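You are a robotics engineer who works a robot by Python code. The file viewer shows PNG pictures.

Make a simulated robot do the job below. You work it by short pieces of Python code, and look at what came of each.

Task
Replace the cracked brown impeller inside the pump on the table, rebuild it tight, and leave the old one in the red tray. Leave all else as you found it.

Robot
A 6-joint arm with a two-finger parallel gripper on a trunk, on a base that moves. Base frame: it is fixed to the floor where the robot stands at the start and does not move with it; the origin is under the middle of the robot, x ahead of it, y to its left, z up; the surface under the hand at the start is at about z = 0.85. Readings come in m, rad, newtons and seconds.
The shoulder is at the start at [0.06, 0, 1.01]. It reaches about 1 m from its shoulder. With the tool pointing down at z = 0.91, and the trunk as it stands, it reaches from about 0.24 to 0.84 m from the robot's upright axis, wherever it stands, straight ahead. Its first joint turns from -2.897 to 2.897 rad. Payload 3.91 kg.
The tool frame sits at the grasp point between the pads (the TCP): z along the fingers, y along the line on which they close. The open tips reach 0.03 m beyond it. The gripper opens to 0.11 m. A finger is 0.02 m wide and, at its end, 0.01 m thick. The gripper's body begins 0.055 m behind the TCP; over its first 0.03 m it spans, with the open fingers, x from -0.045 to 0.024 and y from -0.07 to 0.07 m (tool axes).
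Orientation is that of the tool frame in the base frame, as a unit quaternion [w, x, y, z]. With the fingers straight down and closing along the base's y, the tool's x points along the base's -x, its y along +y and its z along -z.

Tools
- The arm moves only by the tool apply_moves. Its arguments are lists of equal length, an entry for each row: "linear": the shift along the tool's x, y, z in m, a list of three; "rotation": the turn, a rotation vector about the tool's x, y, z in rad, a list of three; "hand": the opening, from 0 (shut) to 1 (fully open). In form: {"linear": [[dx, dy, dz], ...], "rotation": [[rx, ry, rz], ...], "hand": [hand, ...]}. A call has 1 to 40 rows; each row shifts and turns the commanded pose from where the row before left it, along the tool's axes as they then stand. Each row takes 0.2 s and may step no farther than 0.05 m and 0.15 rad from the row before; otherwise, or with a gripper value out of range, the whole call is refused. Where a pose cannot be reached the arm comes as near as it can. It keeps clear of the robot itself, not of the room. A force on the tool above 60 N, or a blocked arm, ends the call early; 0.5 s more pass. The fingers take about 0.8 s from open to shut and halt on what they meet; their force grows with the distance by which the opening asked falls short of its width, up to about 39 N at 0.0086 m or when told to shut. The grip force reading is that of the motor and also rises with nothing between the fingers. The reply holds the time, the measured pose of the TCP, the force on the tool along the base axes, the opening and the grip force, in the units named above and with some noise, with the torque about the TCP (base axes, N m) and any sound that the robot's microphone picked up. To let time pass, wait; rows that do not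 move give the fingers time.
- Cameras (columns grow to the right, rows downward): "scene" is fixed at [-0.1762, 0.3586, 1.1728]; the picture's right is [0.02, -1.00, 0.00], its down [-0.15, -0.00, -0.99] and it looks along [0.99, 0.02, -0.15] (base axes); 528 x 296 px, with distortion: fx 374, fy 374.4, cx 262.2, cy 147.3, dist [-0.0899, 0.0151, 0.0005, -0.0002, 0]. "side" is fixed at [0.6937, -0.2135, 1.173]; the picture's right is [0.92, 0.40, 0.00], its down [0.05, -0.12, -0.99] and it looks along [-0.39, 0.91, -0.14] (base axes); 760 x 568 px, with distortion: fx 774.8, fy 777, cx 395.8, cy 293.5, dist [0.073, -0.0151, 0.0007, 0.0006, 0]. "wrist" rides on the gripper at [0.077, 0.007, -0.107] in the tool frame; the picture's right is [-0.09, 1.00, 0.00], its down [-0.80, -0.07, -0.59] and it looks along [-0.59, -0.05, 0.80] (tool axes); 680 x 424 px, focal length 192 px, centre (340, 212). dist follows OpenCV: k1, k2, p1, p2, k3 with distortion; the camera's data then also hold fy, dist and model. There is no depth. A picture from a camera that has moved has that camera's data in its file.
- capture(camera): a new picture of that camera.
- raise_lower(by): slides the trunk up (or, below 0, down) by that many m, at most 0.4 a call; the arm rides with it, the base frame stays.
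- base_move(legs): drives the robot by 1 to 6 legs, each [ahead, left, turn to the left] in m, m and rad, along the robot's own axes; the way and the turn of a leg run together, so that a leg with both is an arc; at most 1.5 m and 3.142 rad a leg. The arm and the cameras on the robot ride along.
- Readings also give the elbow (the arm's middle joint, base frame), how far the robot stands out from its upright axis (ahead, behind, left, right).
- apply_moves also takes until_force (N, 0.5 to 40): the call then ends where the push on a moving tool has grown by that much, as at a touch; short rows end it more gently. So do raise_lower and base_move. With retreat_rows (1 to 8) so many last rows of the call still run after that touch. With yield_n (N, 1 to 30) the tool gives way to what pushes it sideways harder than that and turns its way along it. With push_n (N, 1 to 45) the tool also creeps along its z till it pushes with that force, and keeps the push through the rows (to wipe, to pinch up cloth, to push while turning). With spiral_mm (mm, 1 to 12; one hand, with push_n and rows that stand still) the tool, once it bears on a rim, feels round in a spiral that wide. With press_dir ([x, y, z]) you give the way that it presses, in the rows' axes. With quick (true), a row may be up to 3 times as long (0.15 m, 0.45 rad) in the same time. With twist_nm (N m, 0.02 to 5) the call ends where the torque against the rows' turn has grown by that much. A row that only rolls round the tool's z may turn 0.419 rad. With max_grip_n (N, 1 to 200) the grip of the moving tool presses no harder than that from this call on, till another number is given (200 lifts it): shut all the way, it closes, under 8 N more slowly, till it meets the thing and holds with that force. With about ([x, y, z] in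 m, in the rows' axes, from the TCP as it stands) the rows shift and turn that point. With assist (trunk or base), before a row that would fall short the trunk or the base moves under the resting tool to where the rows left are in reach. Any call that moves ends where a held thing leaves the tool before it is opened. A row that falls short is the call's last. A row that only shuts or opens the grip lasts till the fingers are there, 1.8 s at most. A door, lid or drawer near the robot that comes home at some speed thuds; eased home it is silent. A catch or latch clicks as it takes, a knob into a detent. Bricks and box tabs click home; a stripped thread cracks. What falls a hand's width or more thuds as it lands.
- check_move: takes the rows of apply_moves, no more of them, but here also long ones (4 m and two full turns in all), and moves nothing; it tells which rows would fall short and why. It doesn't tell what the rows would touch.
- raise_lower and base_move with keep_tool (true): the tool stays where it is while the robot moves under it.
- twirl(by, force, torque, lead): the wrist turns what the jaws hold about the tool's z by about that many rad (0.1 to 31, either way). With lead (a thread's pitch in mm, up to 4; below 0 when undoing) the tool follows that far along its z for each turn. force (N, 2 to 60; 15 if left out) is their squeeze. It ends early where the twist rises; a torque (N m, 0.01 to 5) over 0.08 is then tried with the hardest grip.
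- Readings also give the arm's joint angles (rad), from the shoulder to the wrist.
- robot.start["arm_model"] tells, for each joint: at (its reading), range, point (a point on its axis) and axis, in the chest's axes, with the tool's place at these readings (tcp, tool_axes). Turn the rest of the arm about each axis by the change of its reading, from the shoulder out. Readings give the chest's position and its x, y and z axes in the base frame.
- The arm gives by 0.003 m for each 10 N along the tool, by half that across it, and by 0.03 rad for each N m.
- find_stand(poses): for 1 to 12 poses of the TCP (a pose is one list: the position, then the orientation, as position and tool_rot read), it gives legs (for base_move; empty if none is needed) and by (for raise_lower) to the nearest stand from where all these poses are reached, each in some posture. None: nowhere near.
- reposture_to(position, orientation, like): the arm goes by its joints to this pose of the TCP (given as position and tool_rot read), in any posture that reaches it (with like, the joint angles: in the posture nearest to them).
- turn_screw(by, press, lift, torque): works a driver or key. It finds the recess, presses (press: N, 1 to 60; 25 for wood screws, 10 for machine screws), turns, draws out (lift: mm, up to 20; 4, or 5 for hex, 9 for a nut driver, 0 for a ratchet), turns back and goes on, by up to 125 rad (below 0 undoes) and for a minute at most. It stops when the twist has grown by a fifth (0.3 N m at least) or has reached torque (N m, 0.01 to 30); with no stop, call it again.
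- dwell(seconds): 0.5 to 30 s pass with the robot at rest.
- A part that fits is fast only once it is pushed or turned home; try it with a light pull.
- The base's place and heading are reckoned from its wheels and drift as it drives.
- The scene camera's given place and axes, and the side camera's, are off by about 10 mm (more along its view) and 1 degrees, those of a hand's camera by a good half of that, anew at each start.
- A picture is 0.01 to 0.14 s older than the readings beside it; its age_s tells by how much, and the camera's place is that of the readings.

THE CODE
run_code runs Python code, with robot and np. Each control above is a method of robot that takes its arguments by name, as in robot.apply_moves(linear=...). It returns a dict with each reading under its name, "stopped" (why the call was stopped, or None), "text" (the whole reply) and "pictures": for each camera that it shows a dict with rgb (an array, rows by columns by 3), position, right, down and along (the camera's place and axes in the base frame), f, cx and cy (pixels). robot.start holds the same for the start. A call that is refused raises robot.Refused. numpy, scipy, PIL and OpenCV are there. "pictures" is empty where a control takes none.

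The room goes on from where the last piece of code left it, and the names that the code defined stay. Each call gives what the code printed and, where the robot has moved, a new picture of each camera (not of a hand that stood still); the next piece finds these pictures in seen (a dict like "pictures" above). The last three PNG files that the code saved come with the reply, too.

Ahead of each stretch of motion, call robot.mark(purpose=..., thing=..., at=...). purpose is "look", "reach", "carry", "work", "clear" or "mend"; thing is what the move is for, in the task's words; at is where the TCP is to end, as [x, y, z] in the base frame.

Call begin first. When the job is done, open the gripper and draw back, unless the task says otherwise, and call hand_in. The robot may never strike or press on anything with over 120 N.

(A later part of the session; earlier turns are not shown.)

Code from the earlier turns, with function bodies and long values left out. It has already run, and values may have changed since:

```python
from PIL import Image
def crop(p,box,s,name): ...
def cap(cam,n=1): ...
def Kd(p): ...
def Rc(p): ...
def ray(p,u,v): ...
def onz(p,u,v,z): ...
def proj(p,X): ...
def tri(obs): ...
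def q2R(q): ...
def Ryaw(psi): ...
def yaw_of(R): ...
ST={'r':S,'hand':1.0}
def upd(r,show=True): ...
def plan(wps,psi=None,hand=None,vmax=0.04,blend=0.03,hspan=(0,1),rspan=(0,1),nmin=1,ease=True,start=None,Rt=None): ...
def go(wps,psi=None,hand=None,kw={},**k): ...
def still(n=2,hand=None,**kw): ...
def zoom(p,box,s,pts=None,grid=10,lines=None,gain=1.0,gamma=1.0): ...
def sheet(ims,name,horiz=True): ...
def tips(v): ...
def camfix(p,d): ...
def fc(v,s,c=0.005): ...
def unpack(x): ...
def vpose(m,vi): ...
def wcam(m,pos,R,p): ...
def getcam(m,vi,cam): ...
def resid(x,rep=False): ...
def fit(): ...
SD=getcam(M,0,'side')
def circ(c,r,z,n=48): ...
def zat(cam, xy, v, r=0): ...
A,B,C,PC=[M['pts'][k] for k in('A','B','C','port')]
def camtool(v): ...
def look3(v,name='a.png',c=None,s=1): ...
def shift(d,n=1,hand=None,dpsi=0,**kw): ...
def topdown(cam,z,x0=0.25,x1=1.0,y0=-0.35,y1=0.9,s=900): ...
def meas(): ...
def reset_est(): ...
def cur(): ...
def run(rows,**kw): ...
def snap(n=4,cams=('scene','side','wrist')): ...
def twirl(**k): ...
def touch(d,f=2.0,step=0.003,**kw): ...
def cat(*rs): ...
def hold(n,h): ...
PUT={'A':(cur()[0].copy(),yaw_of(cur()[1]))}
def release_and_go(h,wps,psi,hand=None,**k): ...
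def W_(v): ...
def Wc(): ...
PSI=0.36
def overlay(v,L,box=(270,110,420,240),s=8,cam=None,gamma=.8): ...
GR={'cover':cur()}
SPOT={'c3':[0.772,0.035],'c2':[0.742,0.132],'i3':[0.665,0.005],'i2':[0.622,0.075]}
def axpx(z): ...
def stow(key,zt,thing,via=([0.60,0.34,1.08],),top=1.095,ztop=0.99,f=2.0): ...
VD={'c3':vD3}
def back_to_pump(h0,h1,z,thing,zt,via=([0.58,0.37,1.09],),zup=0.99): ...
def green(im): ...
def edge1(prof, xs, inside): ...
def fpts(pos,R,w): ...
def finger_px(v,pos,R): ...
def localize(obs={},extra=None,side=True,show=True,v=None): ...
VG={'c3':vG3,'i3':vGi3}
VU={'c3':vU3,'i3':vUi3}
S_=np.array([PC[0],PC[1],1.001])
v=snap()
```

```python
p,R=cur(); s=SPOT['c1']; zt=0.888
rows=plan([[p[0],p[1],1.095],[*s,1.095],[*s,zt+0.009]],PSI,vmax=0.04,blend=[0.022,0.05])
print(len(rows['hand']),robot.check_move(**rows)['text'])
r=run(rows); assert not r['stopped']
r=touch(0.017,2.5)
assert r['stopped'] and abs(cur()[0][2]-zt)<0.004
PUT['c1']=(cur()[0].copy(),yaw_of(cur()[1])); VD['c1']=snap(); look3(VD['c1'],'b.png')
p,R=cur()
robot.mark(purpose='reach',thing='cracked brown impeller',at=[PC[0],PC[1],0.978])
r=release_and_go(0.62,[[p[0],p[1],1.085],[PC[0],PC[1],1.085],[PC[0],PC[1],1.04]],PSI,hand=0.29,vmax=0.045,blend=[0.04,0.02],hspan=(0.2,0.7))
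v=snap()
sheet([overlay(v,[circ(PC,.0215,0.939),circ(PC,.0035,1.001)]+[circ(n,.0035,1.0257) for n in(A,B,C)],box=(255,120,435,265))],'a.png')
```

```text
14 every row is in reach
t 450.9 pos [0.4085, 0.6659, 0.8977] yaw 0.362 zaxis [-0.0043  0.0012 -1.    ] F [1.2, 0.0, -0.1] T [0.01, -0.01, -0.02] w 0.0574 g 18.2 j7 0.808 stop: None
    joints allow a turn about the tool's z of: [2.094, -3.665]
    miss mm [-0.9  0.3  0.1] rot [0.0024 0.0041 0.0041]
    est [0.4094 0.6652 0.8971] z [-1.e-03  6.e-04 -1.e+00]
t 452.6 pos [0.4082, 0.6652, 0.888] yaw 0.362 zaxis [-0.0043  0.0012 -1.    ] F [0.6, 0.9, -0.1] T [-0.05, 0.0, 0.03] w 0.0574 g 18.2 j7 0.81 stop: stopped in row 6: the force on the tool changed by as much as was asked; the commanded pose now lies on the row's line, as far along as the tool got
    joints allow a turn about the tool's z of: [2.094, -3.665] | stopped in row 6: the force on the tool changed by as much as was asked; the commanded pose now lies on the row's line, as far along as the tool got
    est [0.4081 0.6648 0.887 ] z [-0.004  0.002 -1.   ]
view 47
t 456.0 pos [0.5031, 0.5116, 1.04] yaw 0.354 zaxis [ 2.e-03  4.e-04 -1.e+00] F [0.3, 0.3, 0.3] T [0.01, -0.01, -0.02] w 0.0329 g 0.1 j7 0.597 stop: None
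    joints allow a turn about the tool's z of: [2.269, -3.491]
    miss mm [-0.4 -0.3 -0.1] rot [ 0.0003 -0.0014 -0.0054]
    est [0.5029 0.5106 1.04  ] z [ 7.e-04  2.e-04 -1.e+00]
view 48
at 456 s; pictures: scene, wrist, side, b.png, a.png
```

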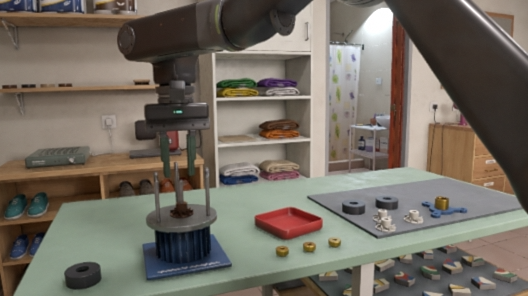

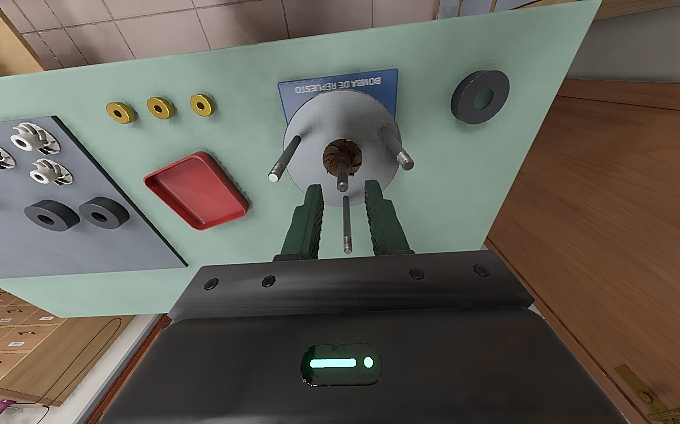

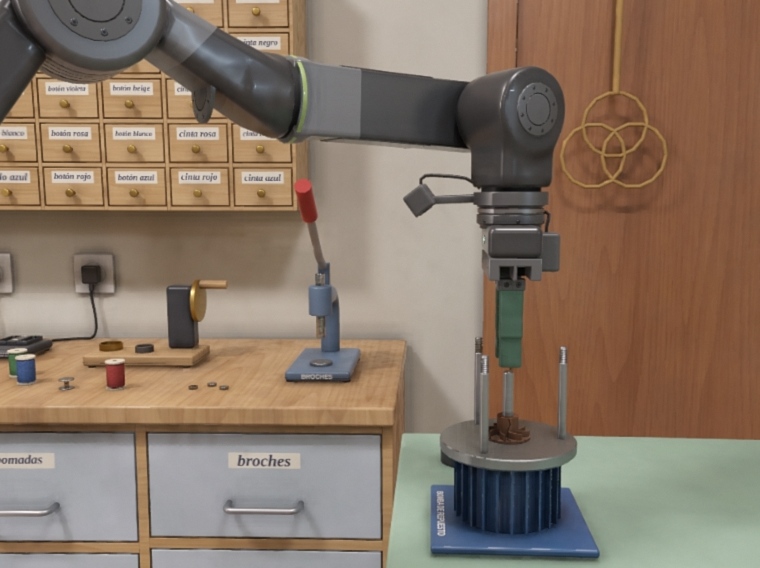

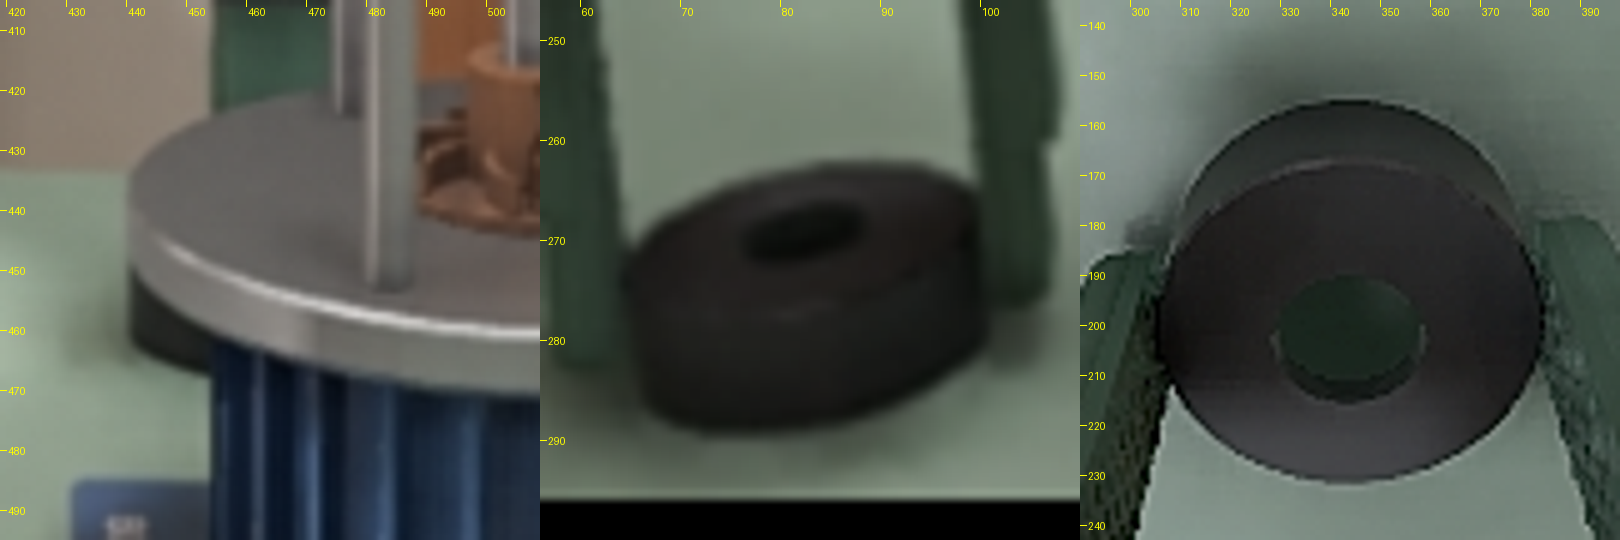

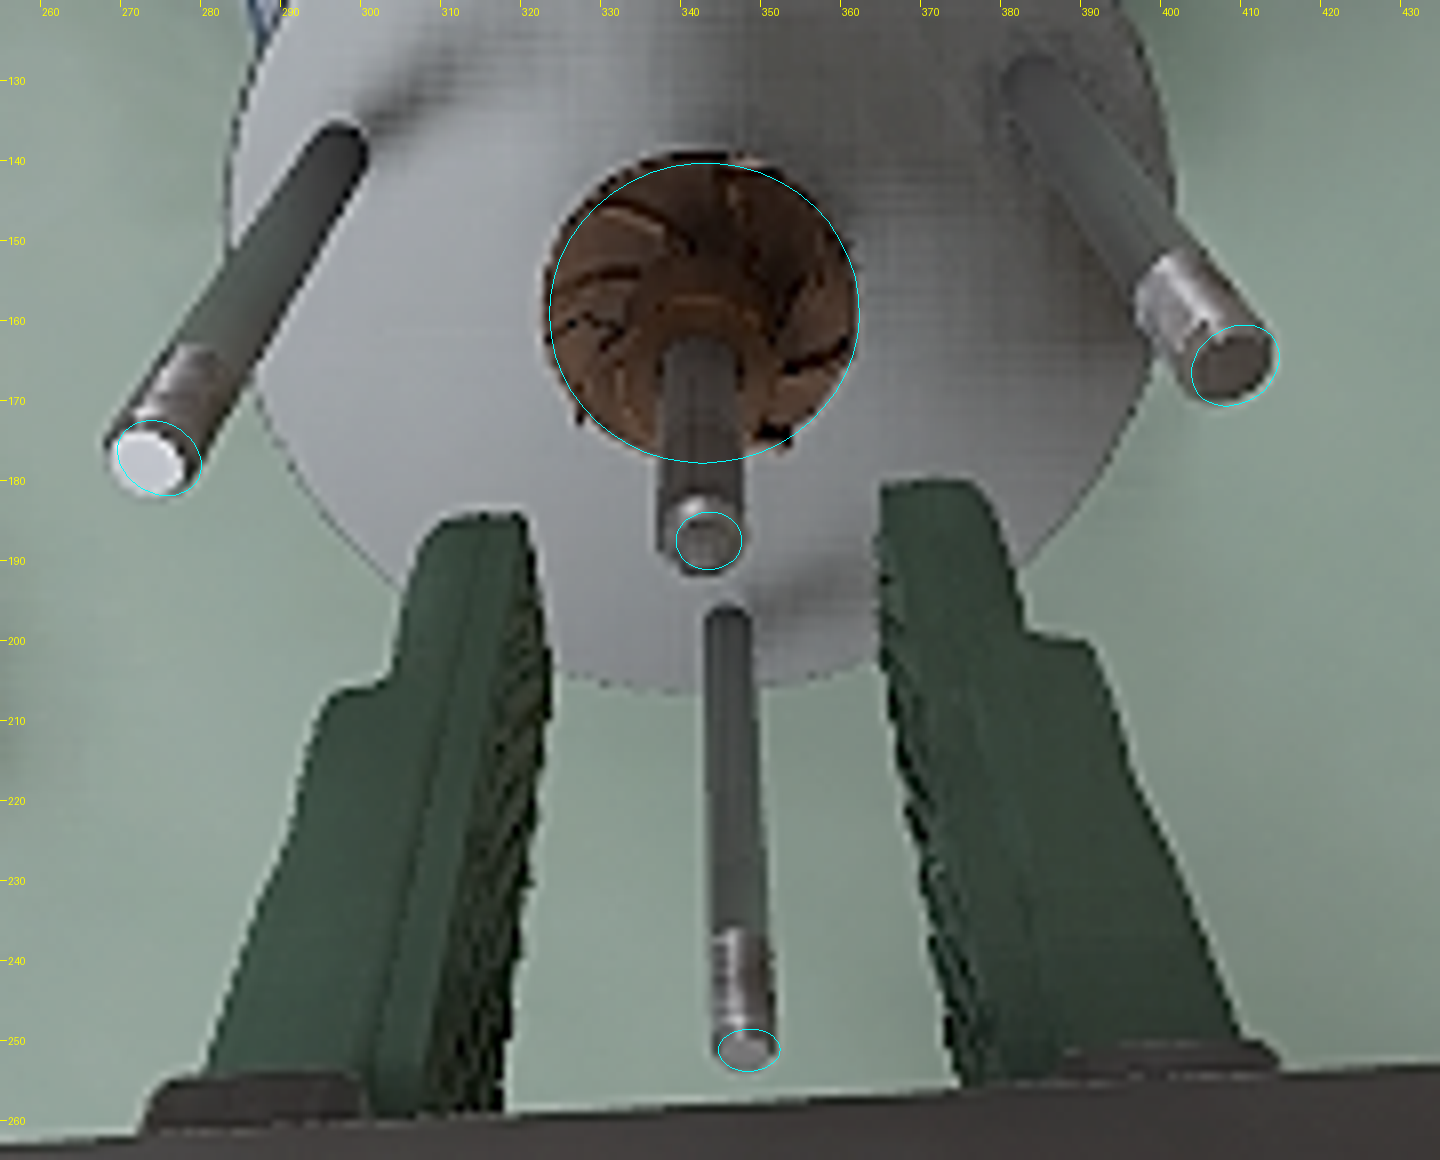

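```python
ST['est']=localize(dict(A=(273.9,177.7),B=(409.3,165.6),C=(348.1,251.4),S=(342.9,187.8)),extra=dict(S=S_))
r=go([[PC[0],PC[1],0.9778]],PSI,0.275,vmax=0.018)
v=snap(); look3(v); ST['est']=localize(); print(axpx(cur()[0][2]-0.958),axpx(cur()[0][2]-1.001))
```

```text
loc shift mm [-0.5  0.4  0.7] rot [-0.001  -0.0003 -0.0008] res [ 0.8 -0.3 -1.1  0.3  0.  -0.4  0.2 -0.1 -0.   1.2] -> [0.5024 0.5109 1.0406]
t 457.9 pos [0.5047, 0.5118, 0.9774] yaw 0.364 zaxis [ 0.0016  0.0023 -1.    ] F [-0.2, 0.5, 0.2] T [0.0, 0.04, -0.02] w 0.031 g 0.0 j7 0.586 stop: None
    joints allow a turn about the tool's z of: [2.269, -3.491]
    miss mm [ 1.   0.7 -0.1] rot [ 0.0028 -0.0028  0.0053]
    est [0.5036 0.511  0.9778] z [ 9.e-04  9.e-04 -1.e+00]
view 49
loc shift mm [-0.1 -0.1 -0.1] rot [ 0.  0. -0.] res [ 0. -0.] -> [0.5035 0.511  0.9777]
[343.7 199.6] [344.5 239. ]
at 458 s; pictures: scene, wrist, side, a.png
```

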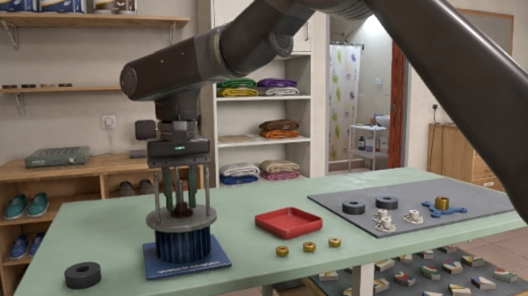

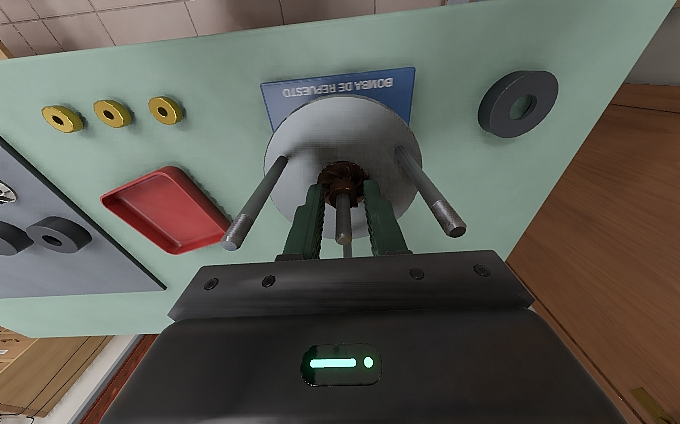

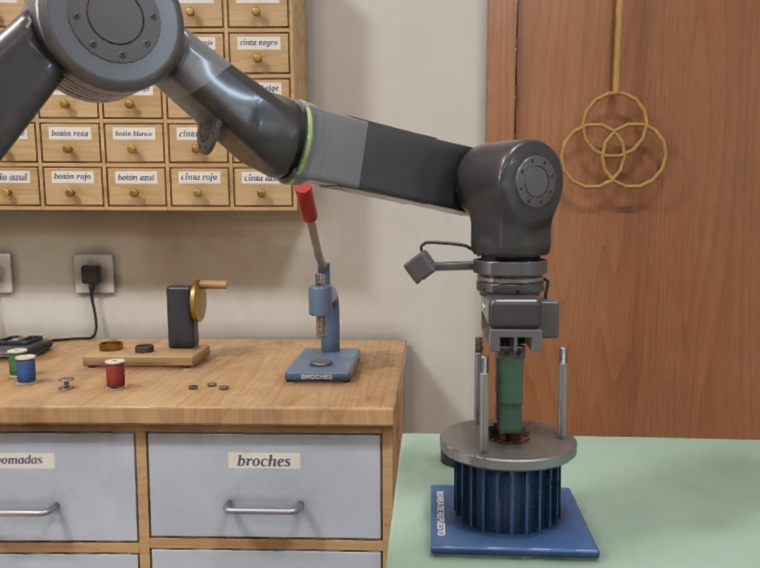

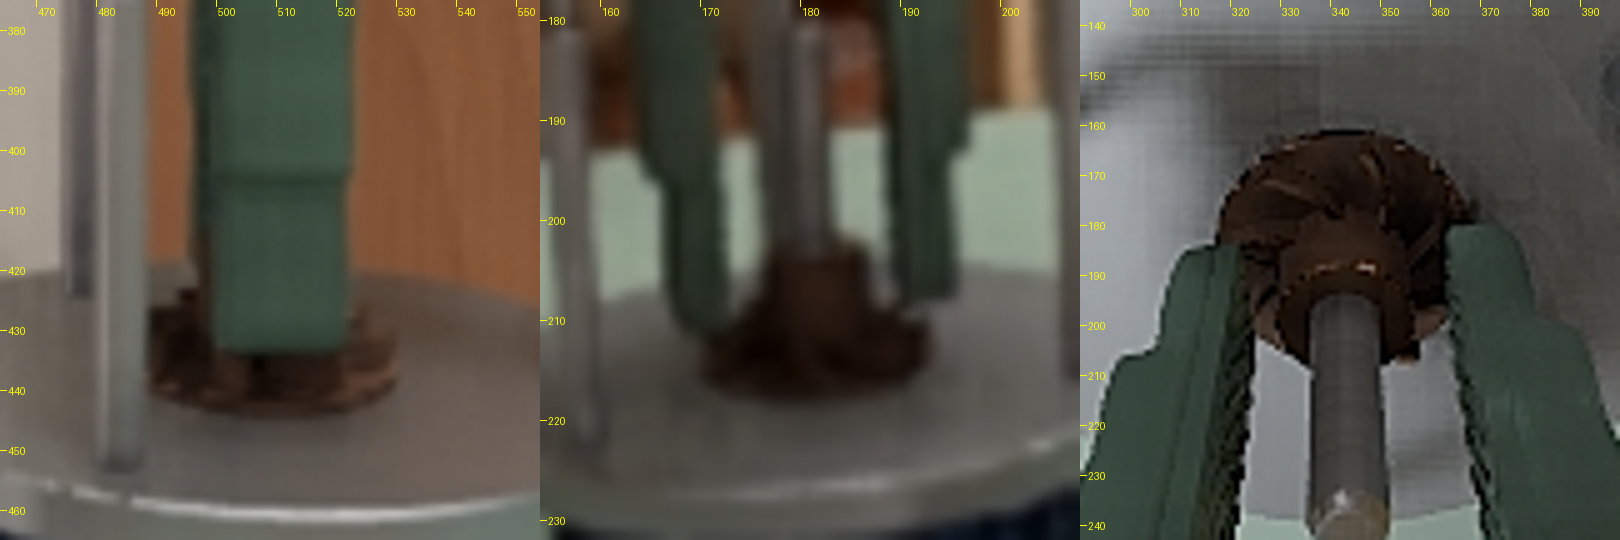

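```python
r=still(2,hand=0.0,max_grip_n=16)
VG['old']=snap(); GR['old']=cur()
robot.mark(purpose='carry',thing='cracked brown impeller',at=[0.666,0.303,0.895])
r=shift([0,0,0.074],n=9,until_force=6)
v=snap(); look3(v); VU['old']=v
Wn=Wc(); cs=[onz(Wn,*uv,0.872) for uv in((207,149),(253,209),(203,226),(149,176))]; print(np.round(cs,3),np.mean(cs,0))
TR=[0.666,0.303]
sheet([zoom(v['wrist'],(130,130,270,240),6,lines=[proj(Wn,circ(TR,.0215,.853)),proj(Wn,circ(TR,.05,.872))])],'b.png')
```

```text
t 459.3 pos [0.5047, 0.5118, 0.9771] yaw 0.356 zaxis [-0.0013 -0.0043 -1.    ] F [0.3, -0.6, 0.1] T [0.0, -0.02, 0.0] w 0.0203 g 14.4 j7 0.593 stop: None
    mean force: [0.34, -0.08, 0.12] | joints allow a turn about the tool's z of: [2.269, -3.491]
    miss mm [ 0.9  0.4 -0.1] rot [-0.004   0.0014 -0.0045]
    est [0.5038 0.5111 0.9777] z [ 6.e-04 -1.e-04 -1.e+00]
view 50
t 462.8 pos [0.5047, 0.5127, 1.0506] yaw 0.356 zaxis [-0.0013 -0.0043 -1.    ] F [0.6, -0.4, -0.4] T [-0.02, -0.01, -0.01] w 0.0203 g 14.1 j7 0.595 stop: None
    joints allow a turn about the tool's z of: [2.269, -3.491]
    miss mm [ 0.8  0.3 -0.8] rot [-0.0023  0.0005 -0.0037]
    est [0.504  0.5112 1.0515] z [ 4.e-04 -6.e-04 -1.e+00]
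view 51
[[0.571 0.321 0.872]
 [0.666 0.388 0.872]
 [0.735 0.294 0.872]
 [0.644 0.224 0.872]] [0.65381518 0.30641128 0.872     ]
at 463 s; pictures: scene, wrist, side, a.png, b.png
```

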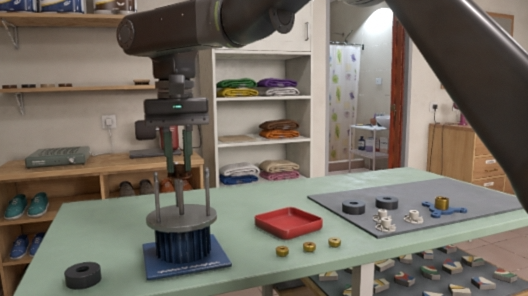

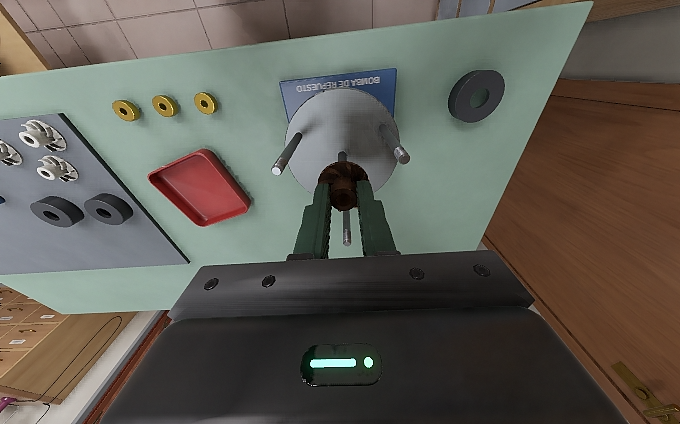

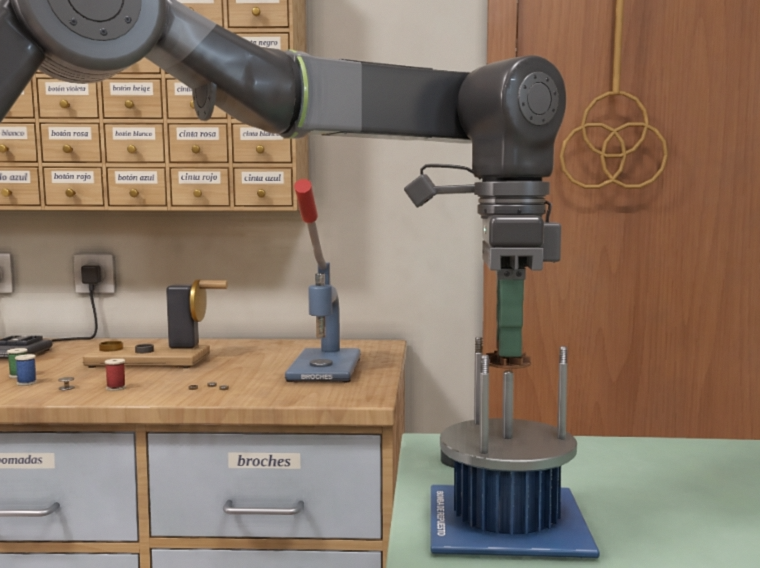

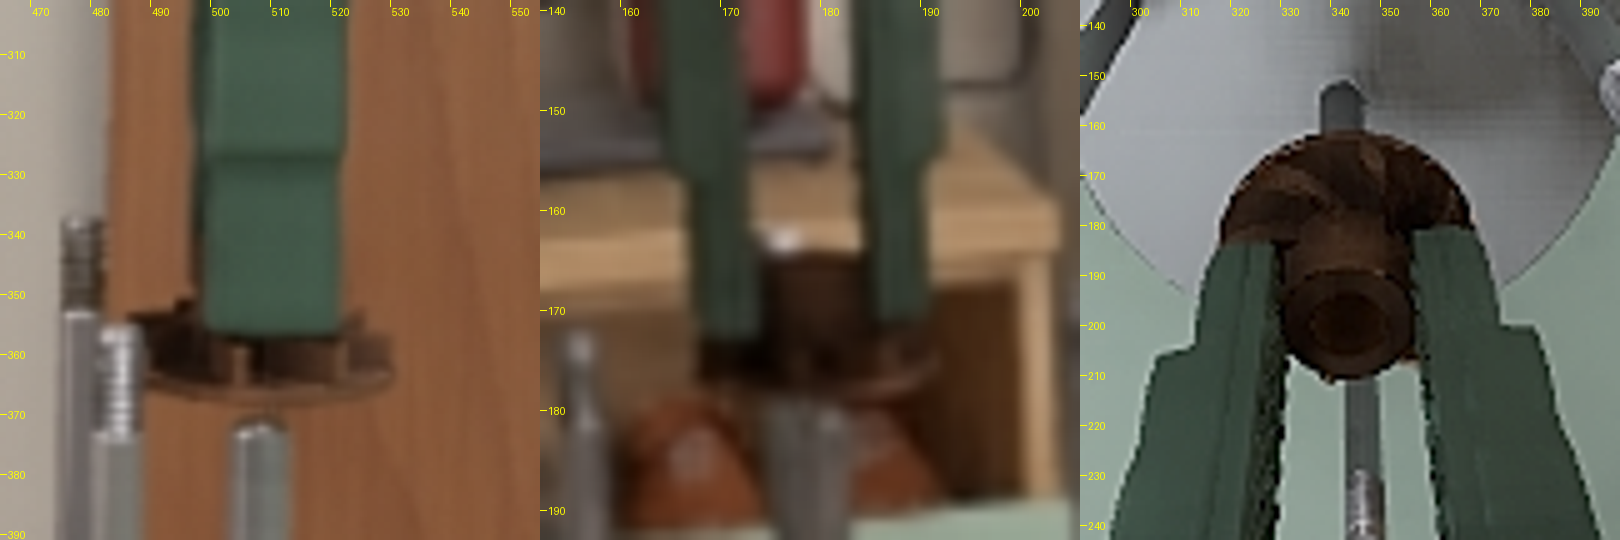

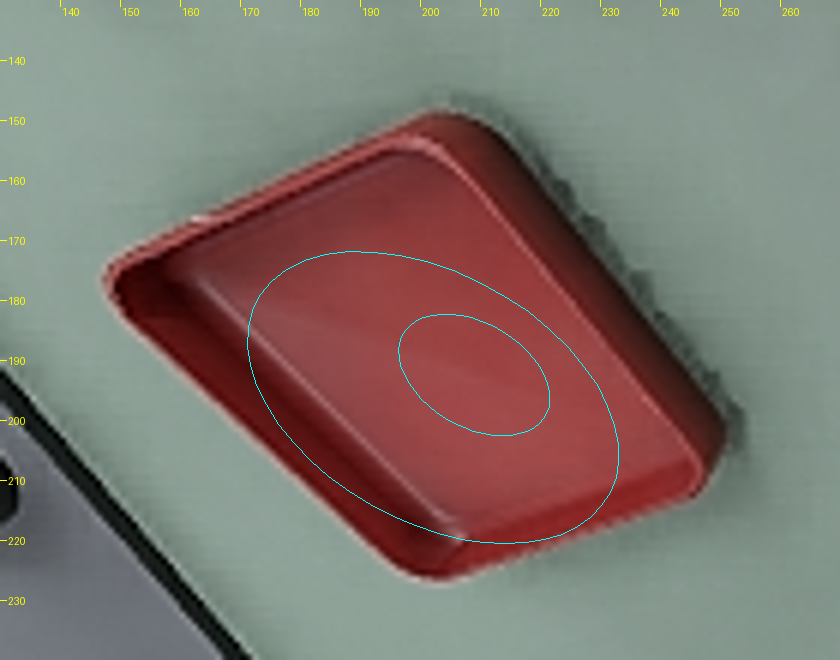

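```python
TR=[0.655,0.303]; p,R=cur(); zt=0.894
robot.mark(purpose='carry',thing='cracked brown impeller',at=[*TR,zt])
r=go([[p[0],p[1],1.095],[*TR,1.07],[*TR,zt+0.012]],PSI,vmax=0.045,blend=[0.02,0.1]); assert not r['stopped']
r=touch(0.02,2.0)
assert r['stopped'] and abs(cur()[0][2]-zt)<0.005
VD['old']=snap(); look3(VD['old'],'b.png')
SP=onz(W_(VD['i3']),422.6,228.3,0.8795); print(SP)
p,R=cur()
robot.mark(purpose='reach',thing='new impeller',at=[SP[0],SP[1],0.8995])
r=release_and_go(0.29,[[p[0],p[1],0.965],[SP[0],SP[1],0.965],[SP[0],SP[1],0.928]],PSI,vmax=0.04,blend=[0.03,0.025])
v=snap()
sheet([overlay(v,[circ(SP,.0215,0.861),circ(SP,.0102,0.880)],box=(290,130,400,230),s=10,gamma=1.3)],'a.png')
```

```text
t 465.5 pos [0.6558, 0.3033, 0.9056] yaw 0.356 zaxis [-0.0013 -0.0043 -1.    ] F [0.2, -0.3, 0.6] T [0.0, 0.02, -0.02] w 0.0203 g 14.5 j7 0.211 stop: None
    joints allow a turn about the tool's z of: [2.793, -3.142]
    miss mm [ 1.2  0.1 -1.1] rot [-0.0027  0.0005 -0.0024]
    est [0.6558 0.3031 0.9053] z [-1.e-04 -7.e-04 -1.e+00]
t 467.1 pos [0.6558, 0.3021, 0.8951] yaw 0.356 zaxis [-0.0013 -0.0043 -1.    ] F [0.0, -0.2, 1.5] T [0.02, 0.01, 0.0] w 0.0203 g 14.8 j7 0.209 stop: stopped in row 6: the force on the tool changed by as much as was asked; the commanded pose now lies on the row's line, as far along as the tool got
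    joints allow a turn about the tool's z of: [2.793, -3.142] | stopped in row 6: the force on the tool changed by as much as was asked; the commanded pose now lies on the row's line, as far along as the tool got
    est [0.6554 0.3023 0.8949] z [-3.0e-04 -1.9e-03 -1.0e+00]
view 52
[0.67590542 0.07975497 0.8795    ]
t 470.9 pos [0.6752, 0.0816, 0.9277] yaw 0.356 zaxis [-0.0013 -0.0043 -1.    ] F [0.1, 1.0, 0.4] T [-0.01, -0.01, -0.01] w 0.0324 g 0.1 j7 -0.12 stop: None
    joints allow a turn about the tool's z of: [3.142, -2.793]
    miss mm [-0.1  0.9 -0.7] rot [-0.0036  0.0009 -0.0025]
    est [0.6758 0.0804 0.9275] z [-5.0e-04 -1.8e-03 -1.0e+00]
view 53
at 471 s; pictures: scene, wrist, side, b.png, a.png
```

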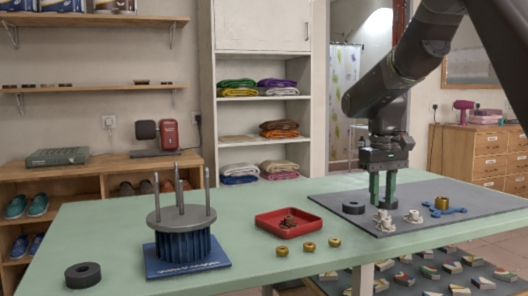

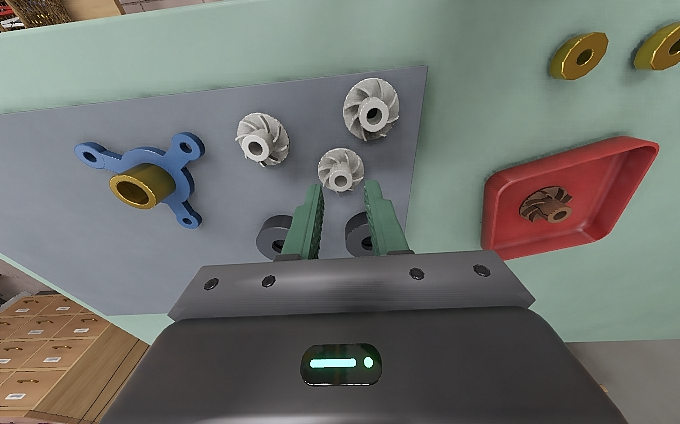

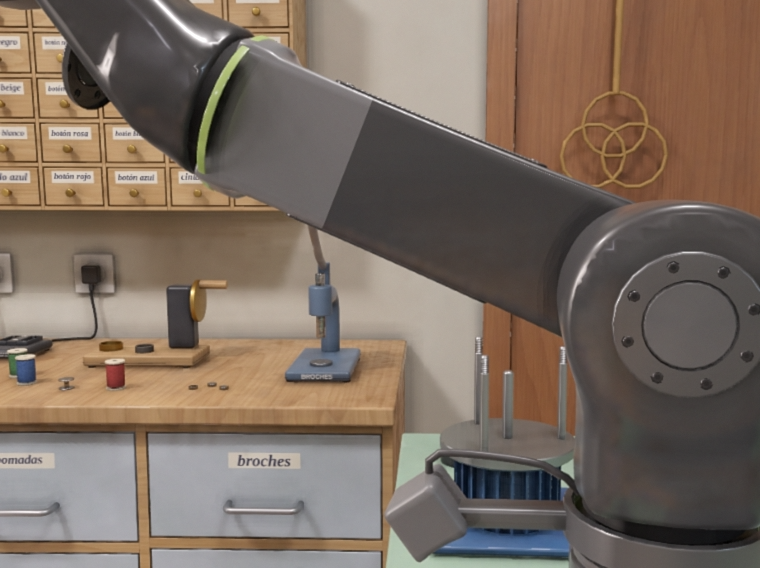

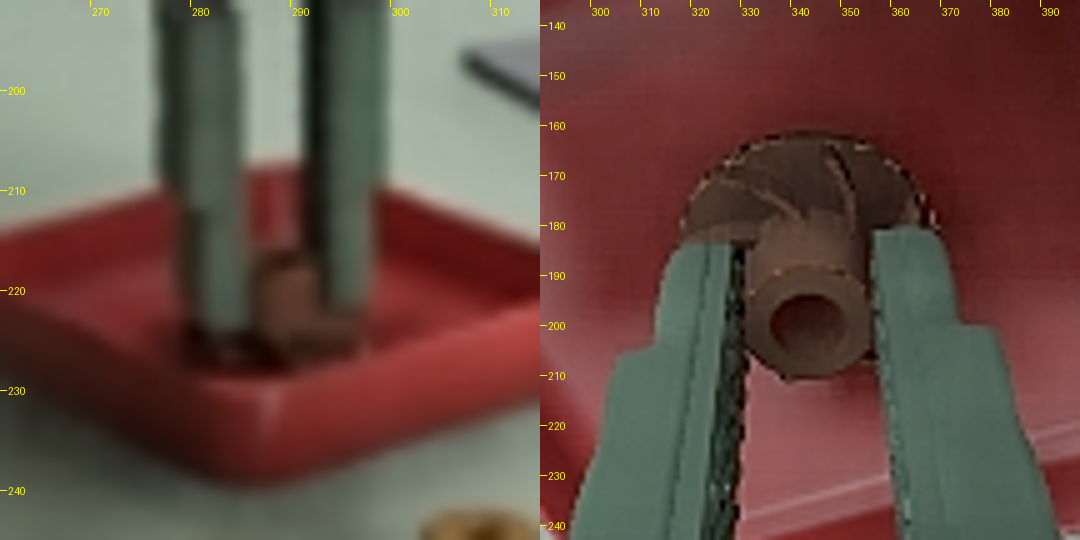

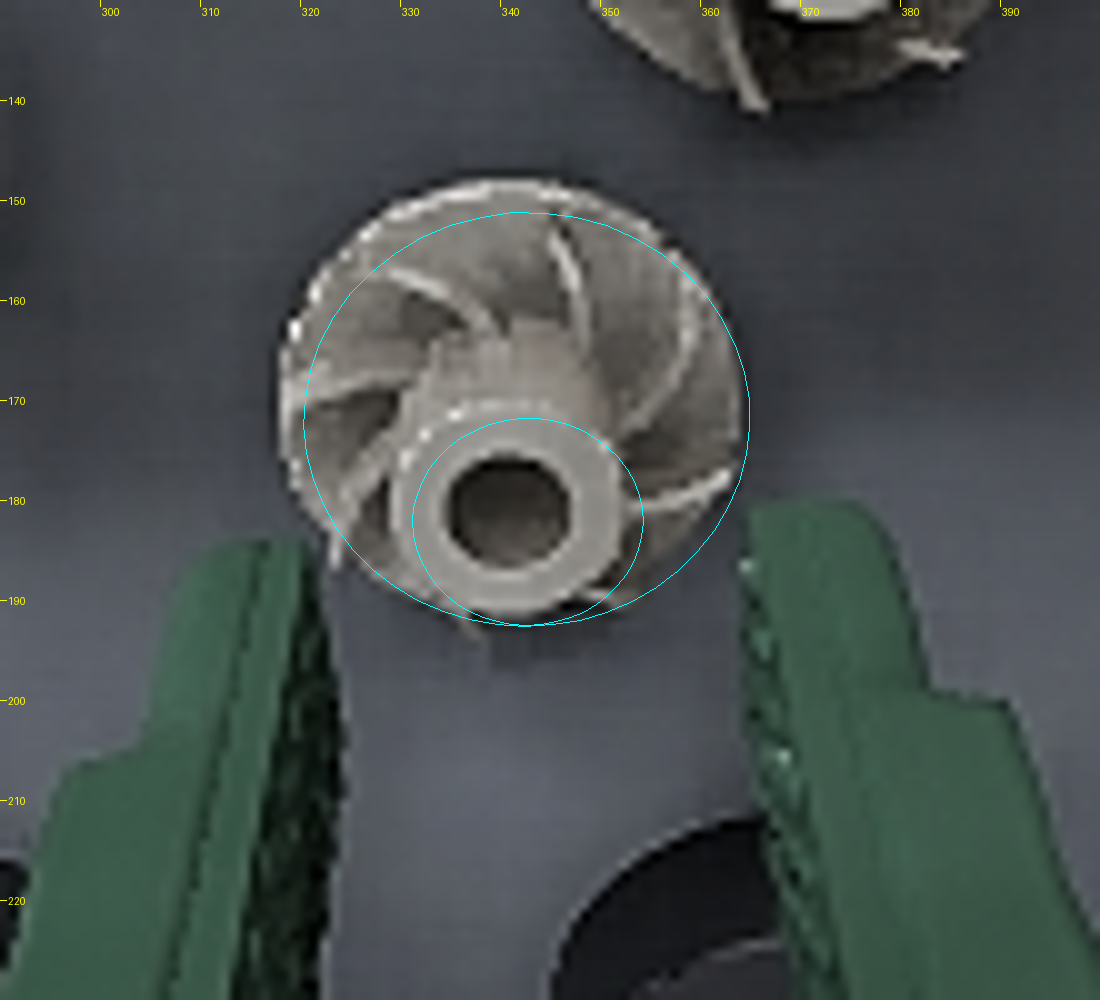

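```python
sp=onz(Wc(),340.9,181.2,0.8797); print(sp)
r=go([[sp[0],sp[1],0.8997]],PSI,0.275,vmax=0.012)
v=snap(); look3(v); print(axpx(0.0197))
```

```text
[0.67520958 0.07783112 0.8797    ]
t 472.1 pos [0.6756, 0.0786, 0.8998] yaw 0.368 zaxis [-7.0e-04  3.9e-03 -1.0e+00] F [0.1, -0.1, -0.1] T [0.0, 0.0, -0.02] w 0.0313 g 0.2 j7 -0.136 stop: None
    joints allow a turn about the tool's z of: [3.142, -2.793]
    miss mm [0.4 0.8 0. ] rot [ 0.0043 -0.0008  0.0076]
    est [0.6754 0.0782 0.8997] z [ 3.0e-04  1.4e-03 -1.0e+00]
view 54
[343.7 199.6]
at 472 s; pictures: scene, wrist, side, a.png
```

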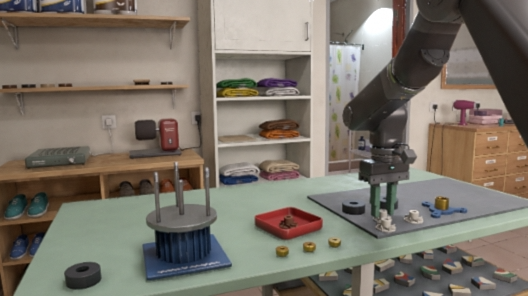

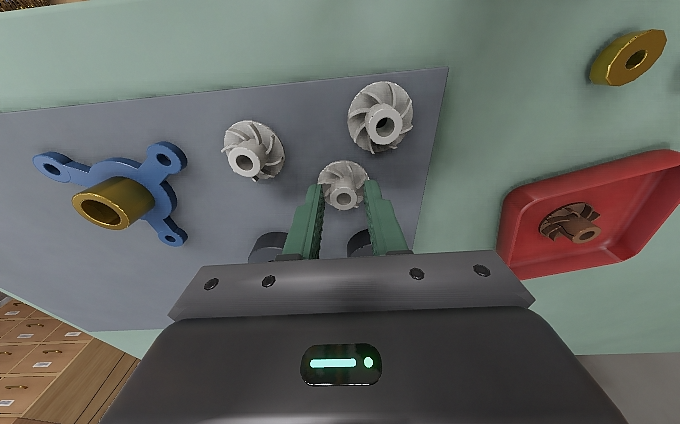

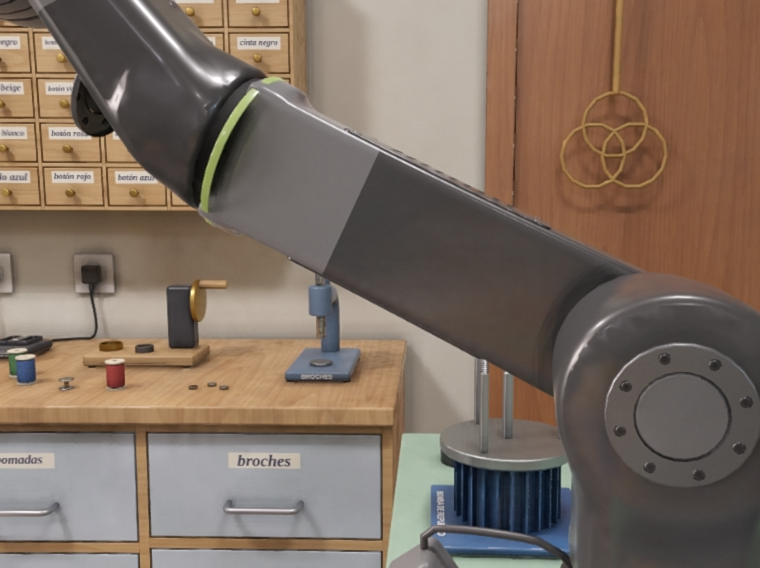

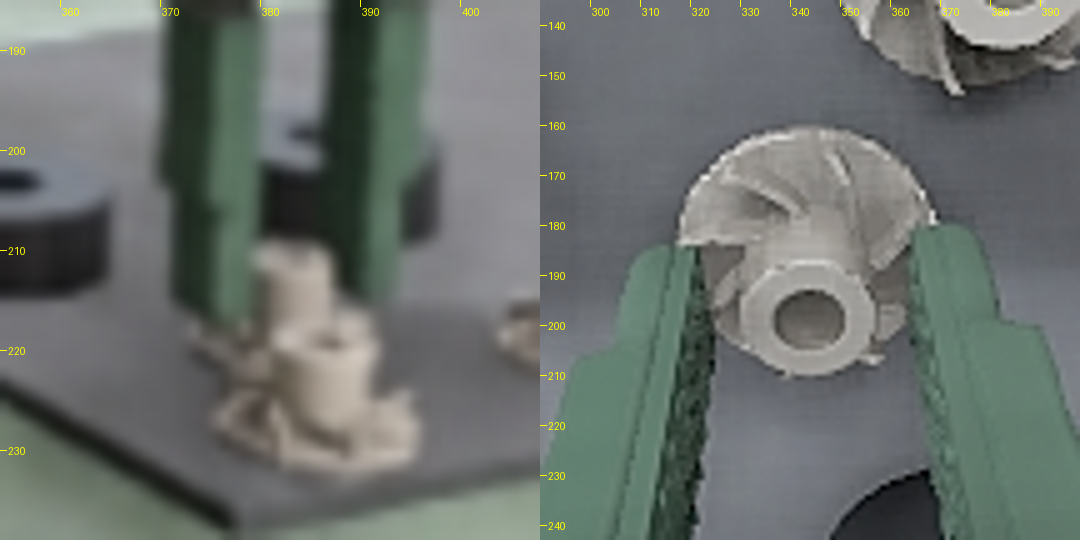

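```python
r=run(dict(linear=[[0.0005,0,0.0003],[0,0,0]],rotation=[[0,0,0]]*2,hand=[0.0,0]),max_grip_n=20)
VG['new']=snap()
def to_pump(z,thing,zt,via=([0.58,0.36,1.095],),zup=0.99,top=1.095):
    p,R=cur()
    robot.mark(purpose='carry',thing=thing,at=[PC[0],PC[1],zt])
    rows=plan([[p[0],p[1],zup],*via,[PC[0],PC[1],top],[PC[0],PC[1],z]],PSI,vmax=0.045,blend=[0.05]+[0.1]*len(via)+[0.02])
    r=run(rows); assert not r['stopped']
    return snap()
v=to_pump(1.053,'new impeller',0.978)
def cmp2(v,ref,name='a.png'):
    sheet([zoom(x['wrist'],(260,125,430,255),5,gamma=.8,lines=[proj(Wc(),circ(n,.0035,1.0257)) for n in(A,B,C)] if x is v else None) for x in(v,ref)],'w.png')
    sheet([zoom(x['side'],(470,325,570,405),8,gamma=.8) for x in(v,ref)],'s.png')
    sheet([Image.open('w.png'),Image.open('s.png')],name,False)
    import os; os.remove('w.png'); os.remove('s.png')
cmp2(v,VU['i2'])
sheet([overlay(v,[circ(n,.0035,1.0257) for n in(A,B,C)],box=(260,115,430,260))],'b.png')
```

```text
t 473.3 pos [0.6753, 0.0776, 0.9008] yaw 0.366 zaxis [-0.0027  0.0036 -1.    ] F [0.8, -0.4, 0.7] T [0.03, -0.02, 0.04] w 0.02 g 19.0 j7 -0.138 stop: None
    joints allow a turn about the tool's z of: [3.142, -2.793]
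    miss mm [ 1.1 -0.6  0.5] rot [0.0015 0.0022 0.0045]
    est [0.6752 0.0778 0.8996] z [-3.0e-04  1.8e-03 -1.0e+00]
view 55
t 477.0 pos [0.5037, 0.5116, 1.0523] yaw 0.364 zaxis [ 0.0036  0.0027 -1.    ] F [-0.3, -0.3, -1.2] T [-0.01, 0.0, 0.0] w 0.02 g 19.0 j7 0.586 stop: None
    joints allow a turn about the tool's z of: [2.269, -3.491]
    miss mm [ 0.7 -0.3 -1. ] rot [ 0.0034 -0.0023  0.0051]
    est [0.5037 0.5106 1.0524] z [ 6.e-04  9.e-04 -1.e+00]
view 56
at 477 s; pictures: scene, wrist, side, a.png, b.png
```

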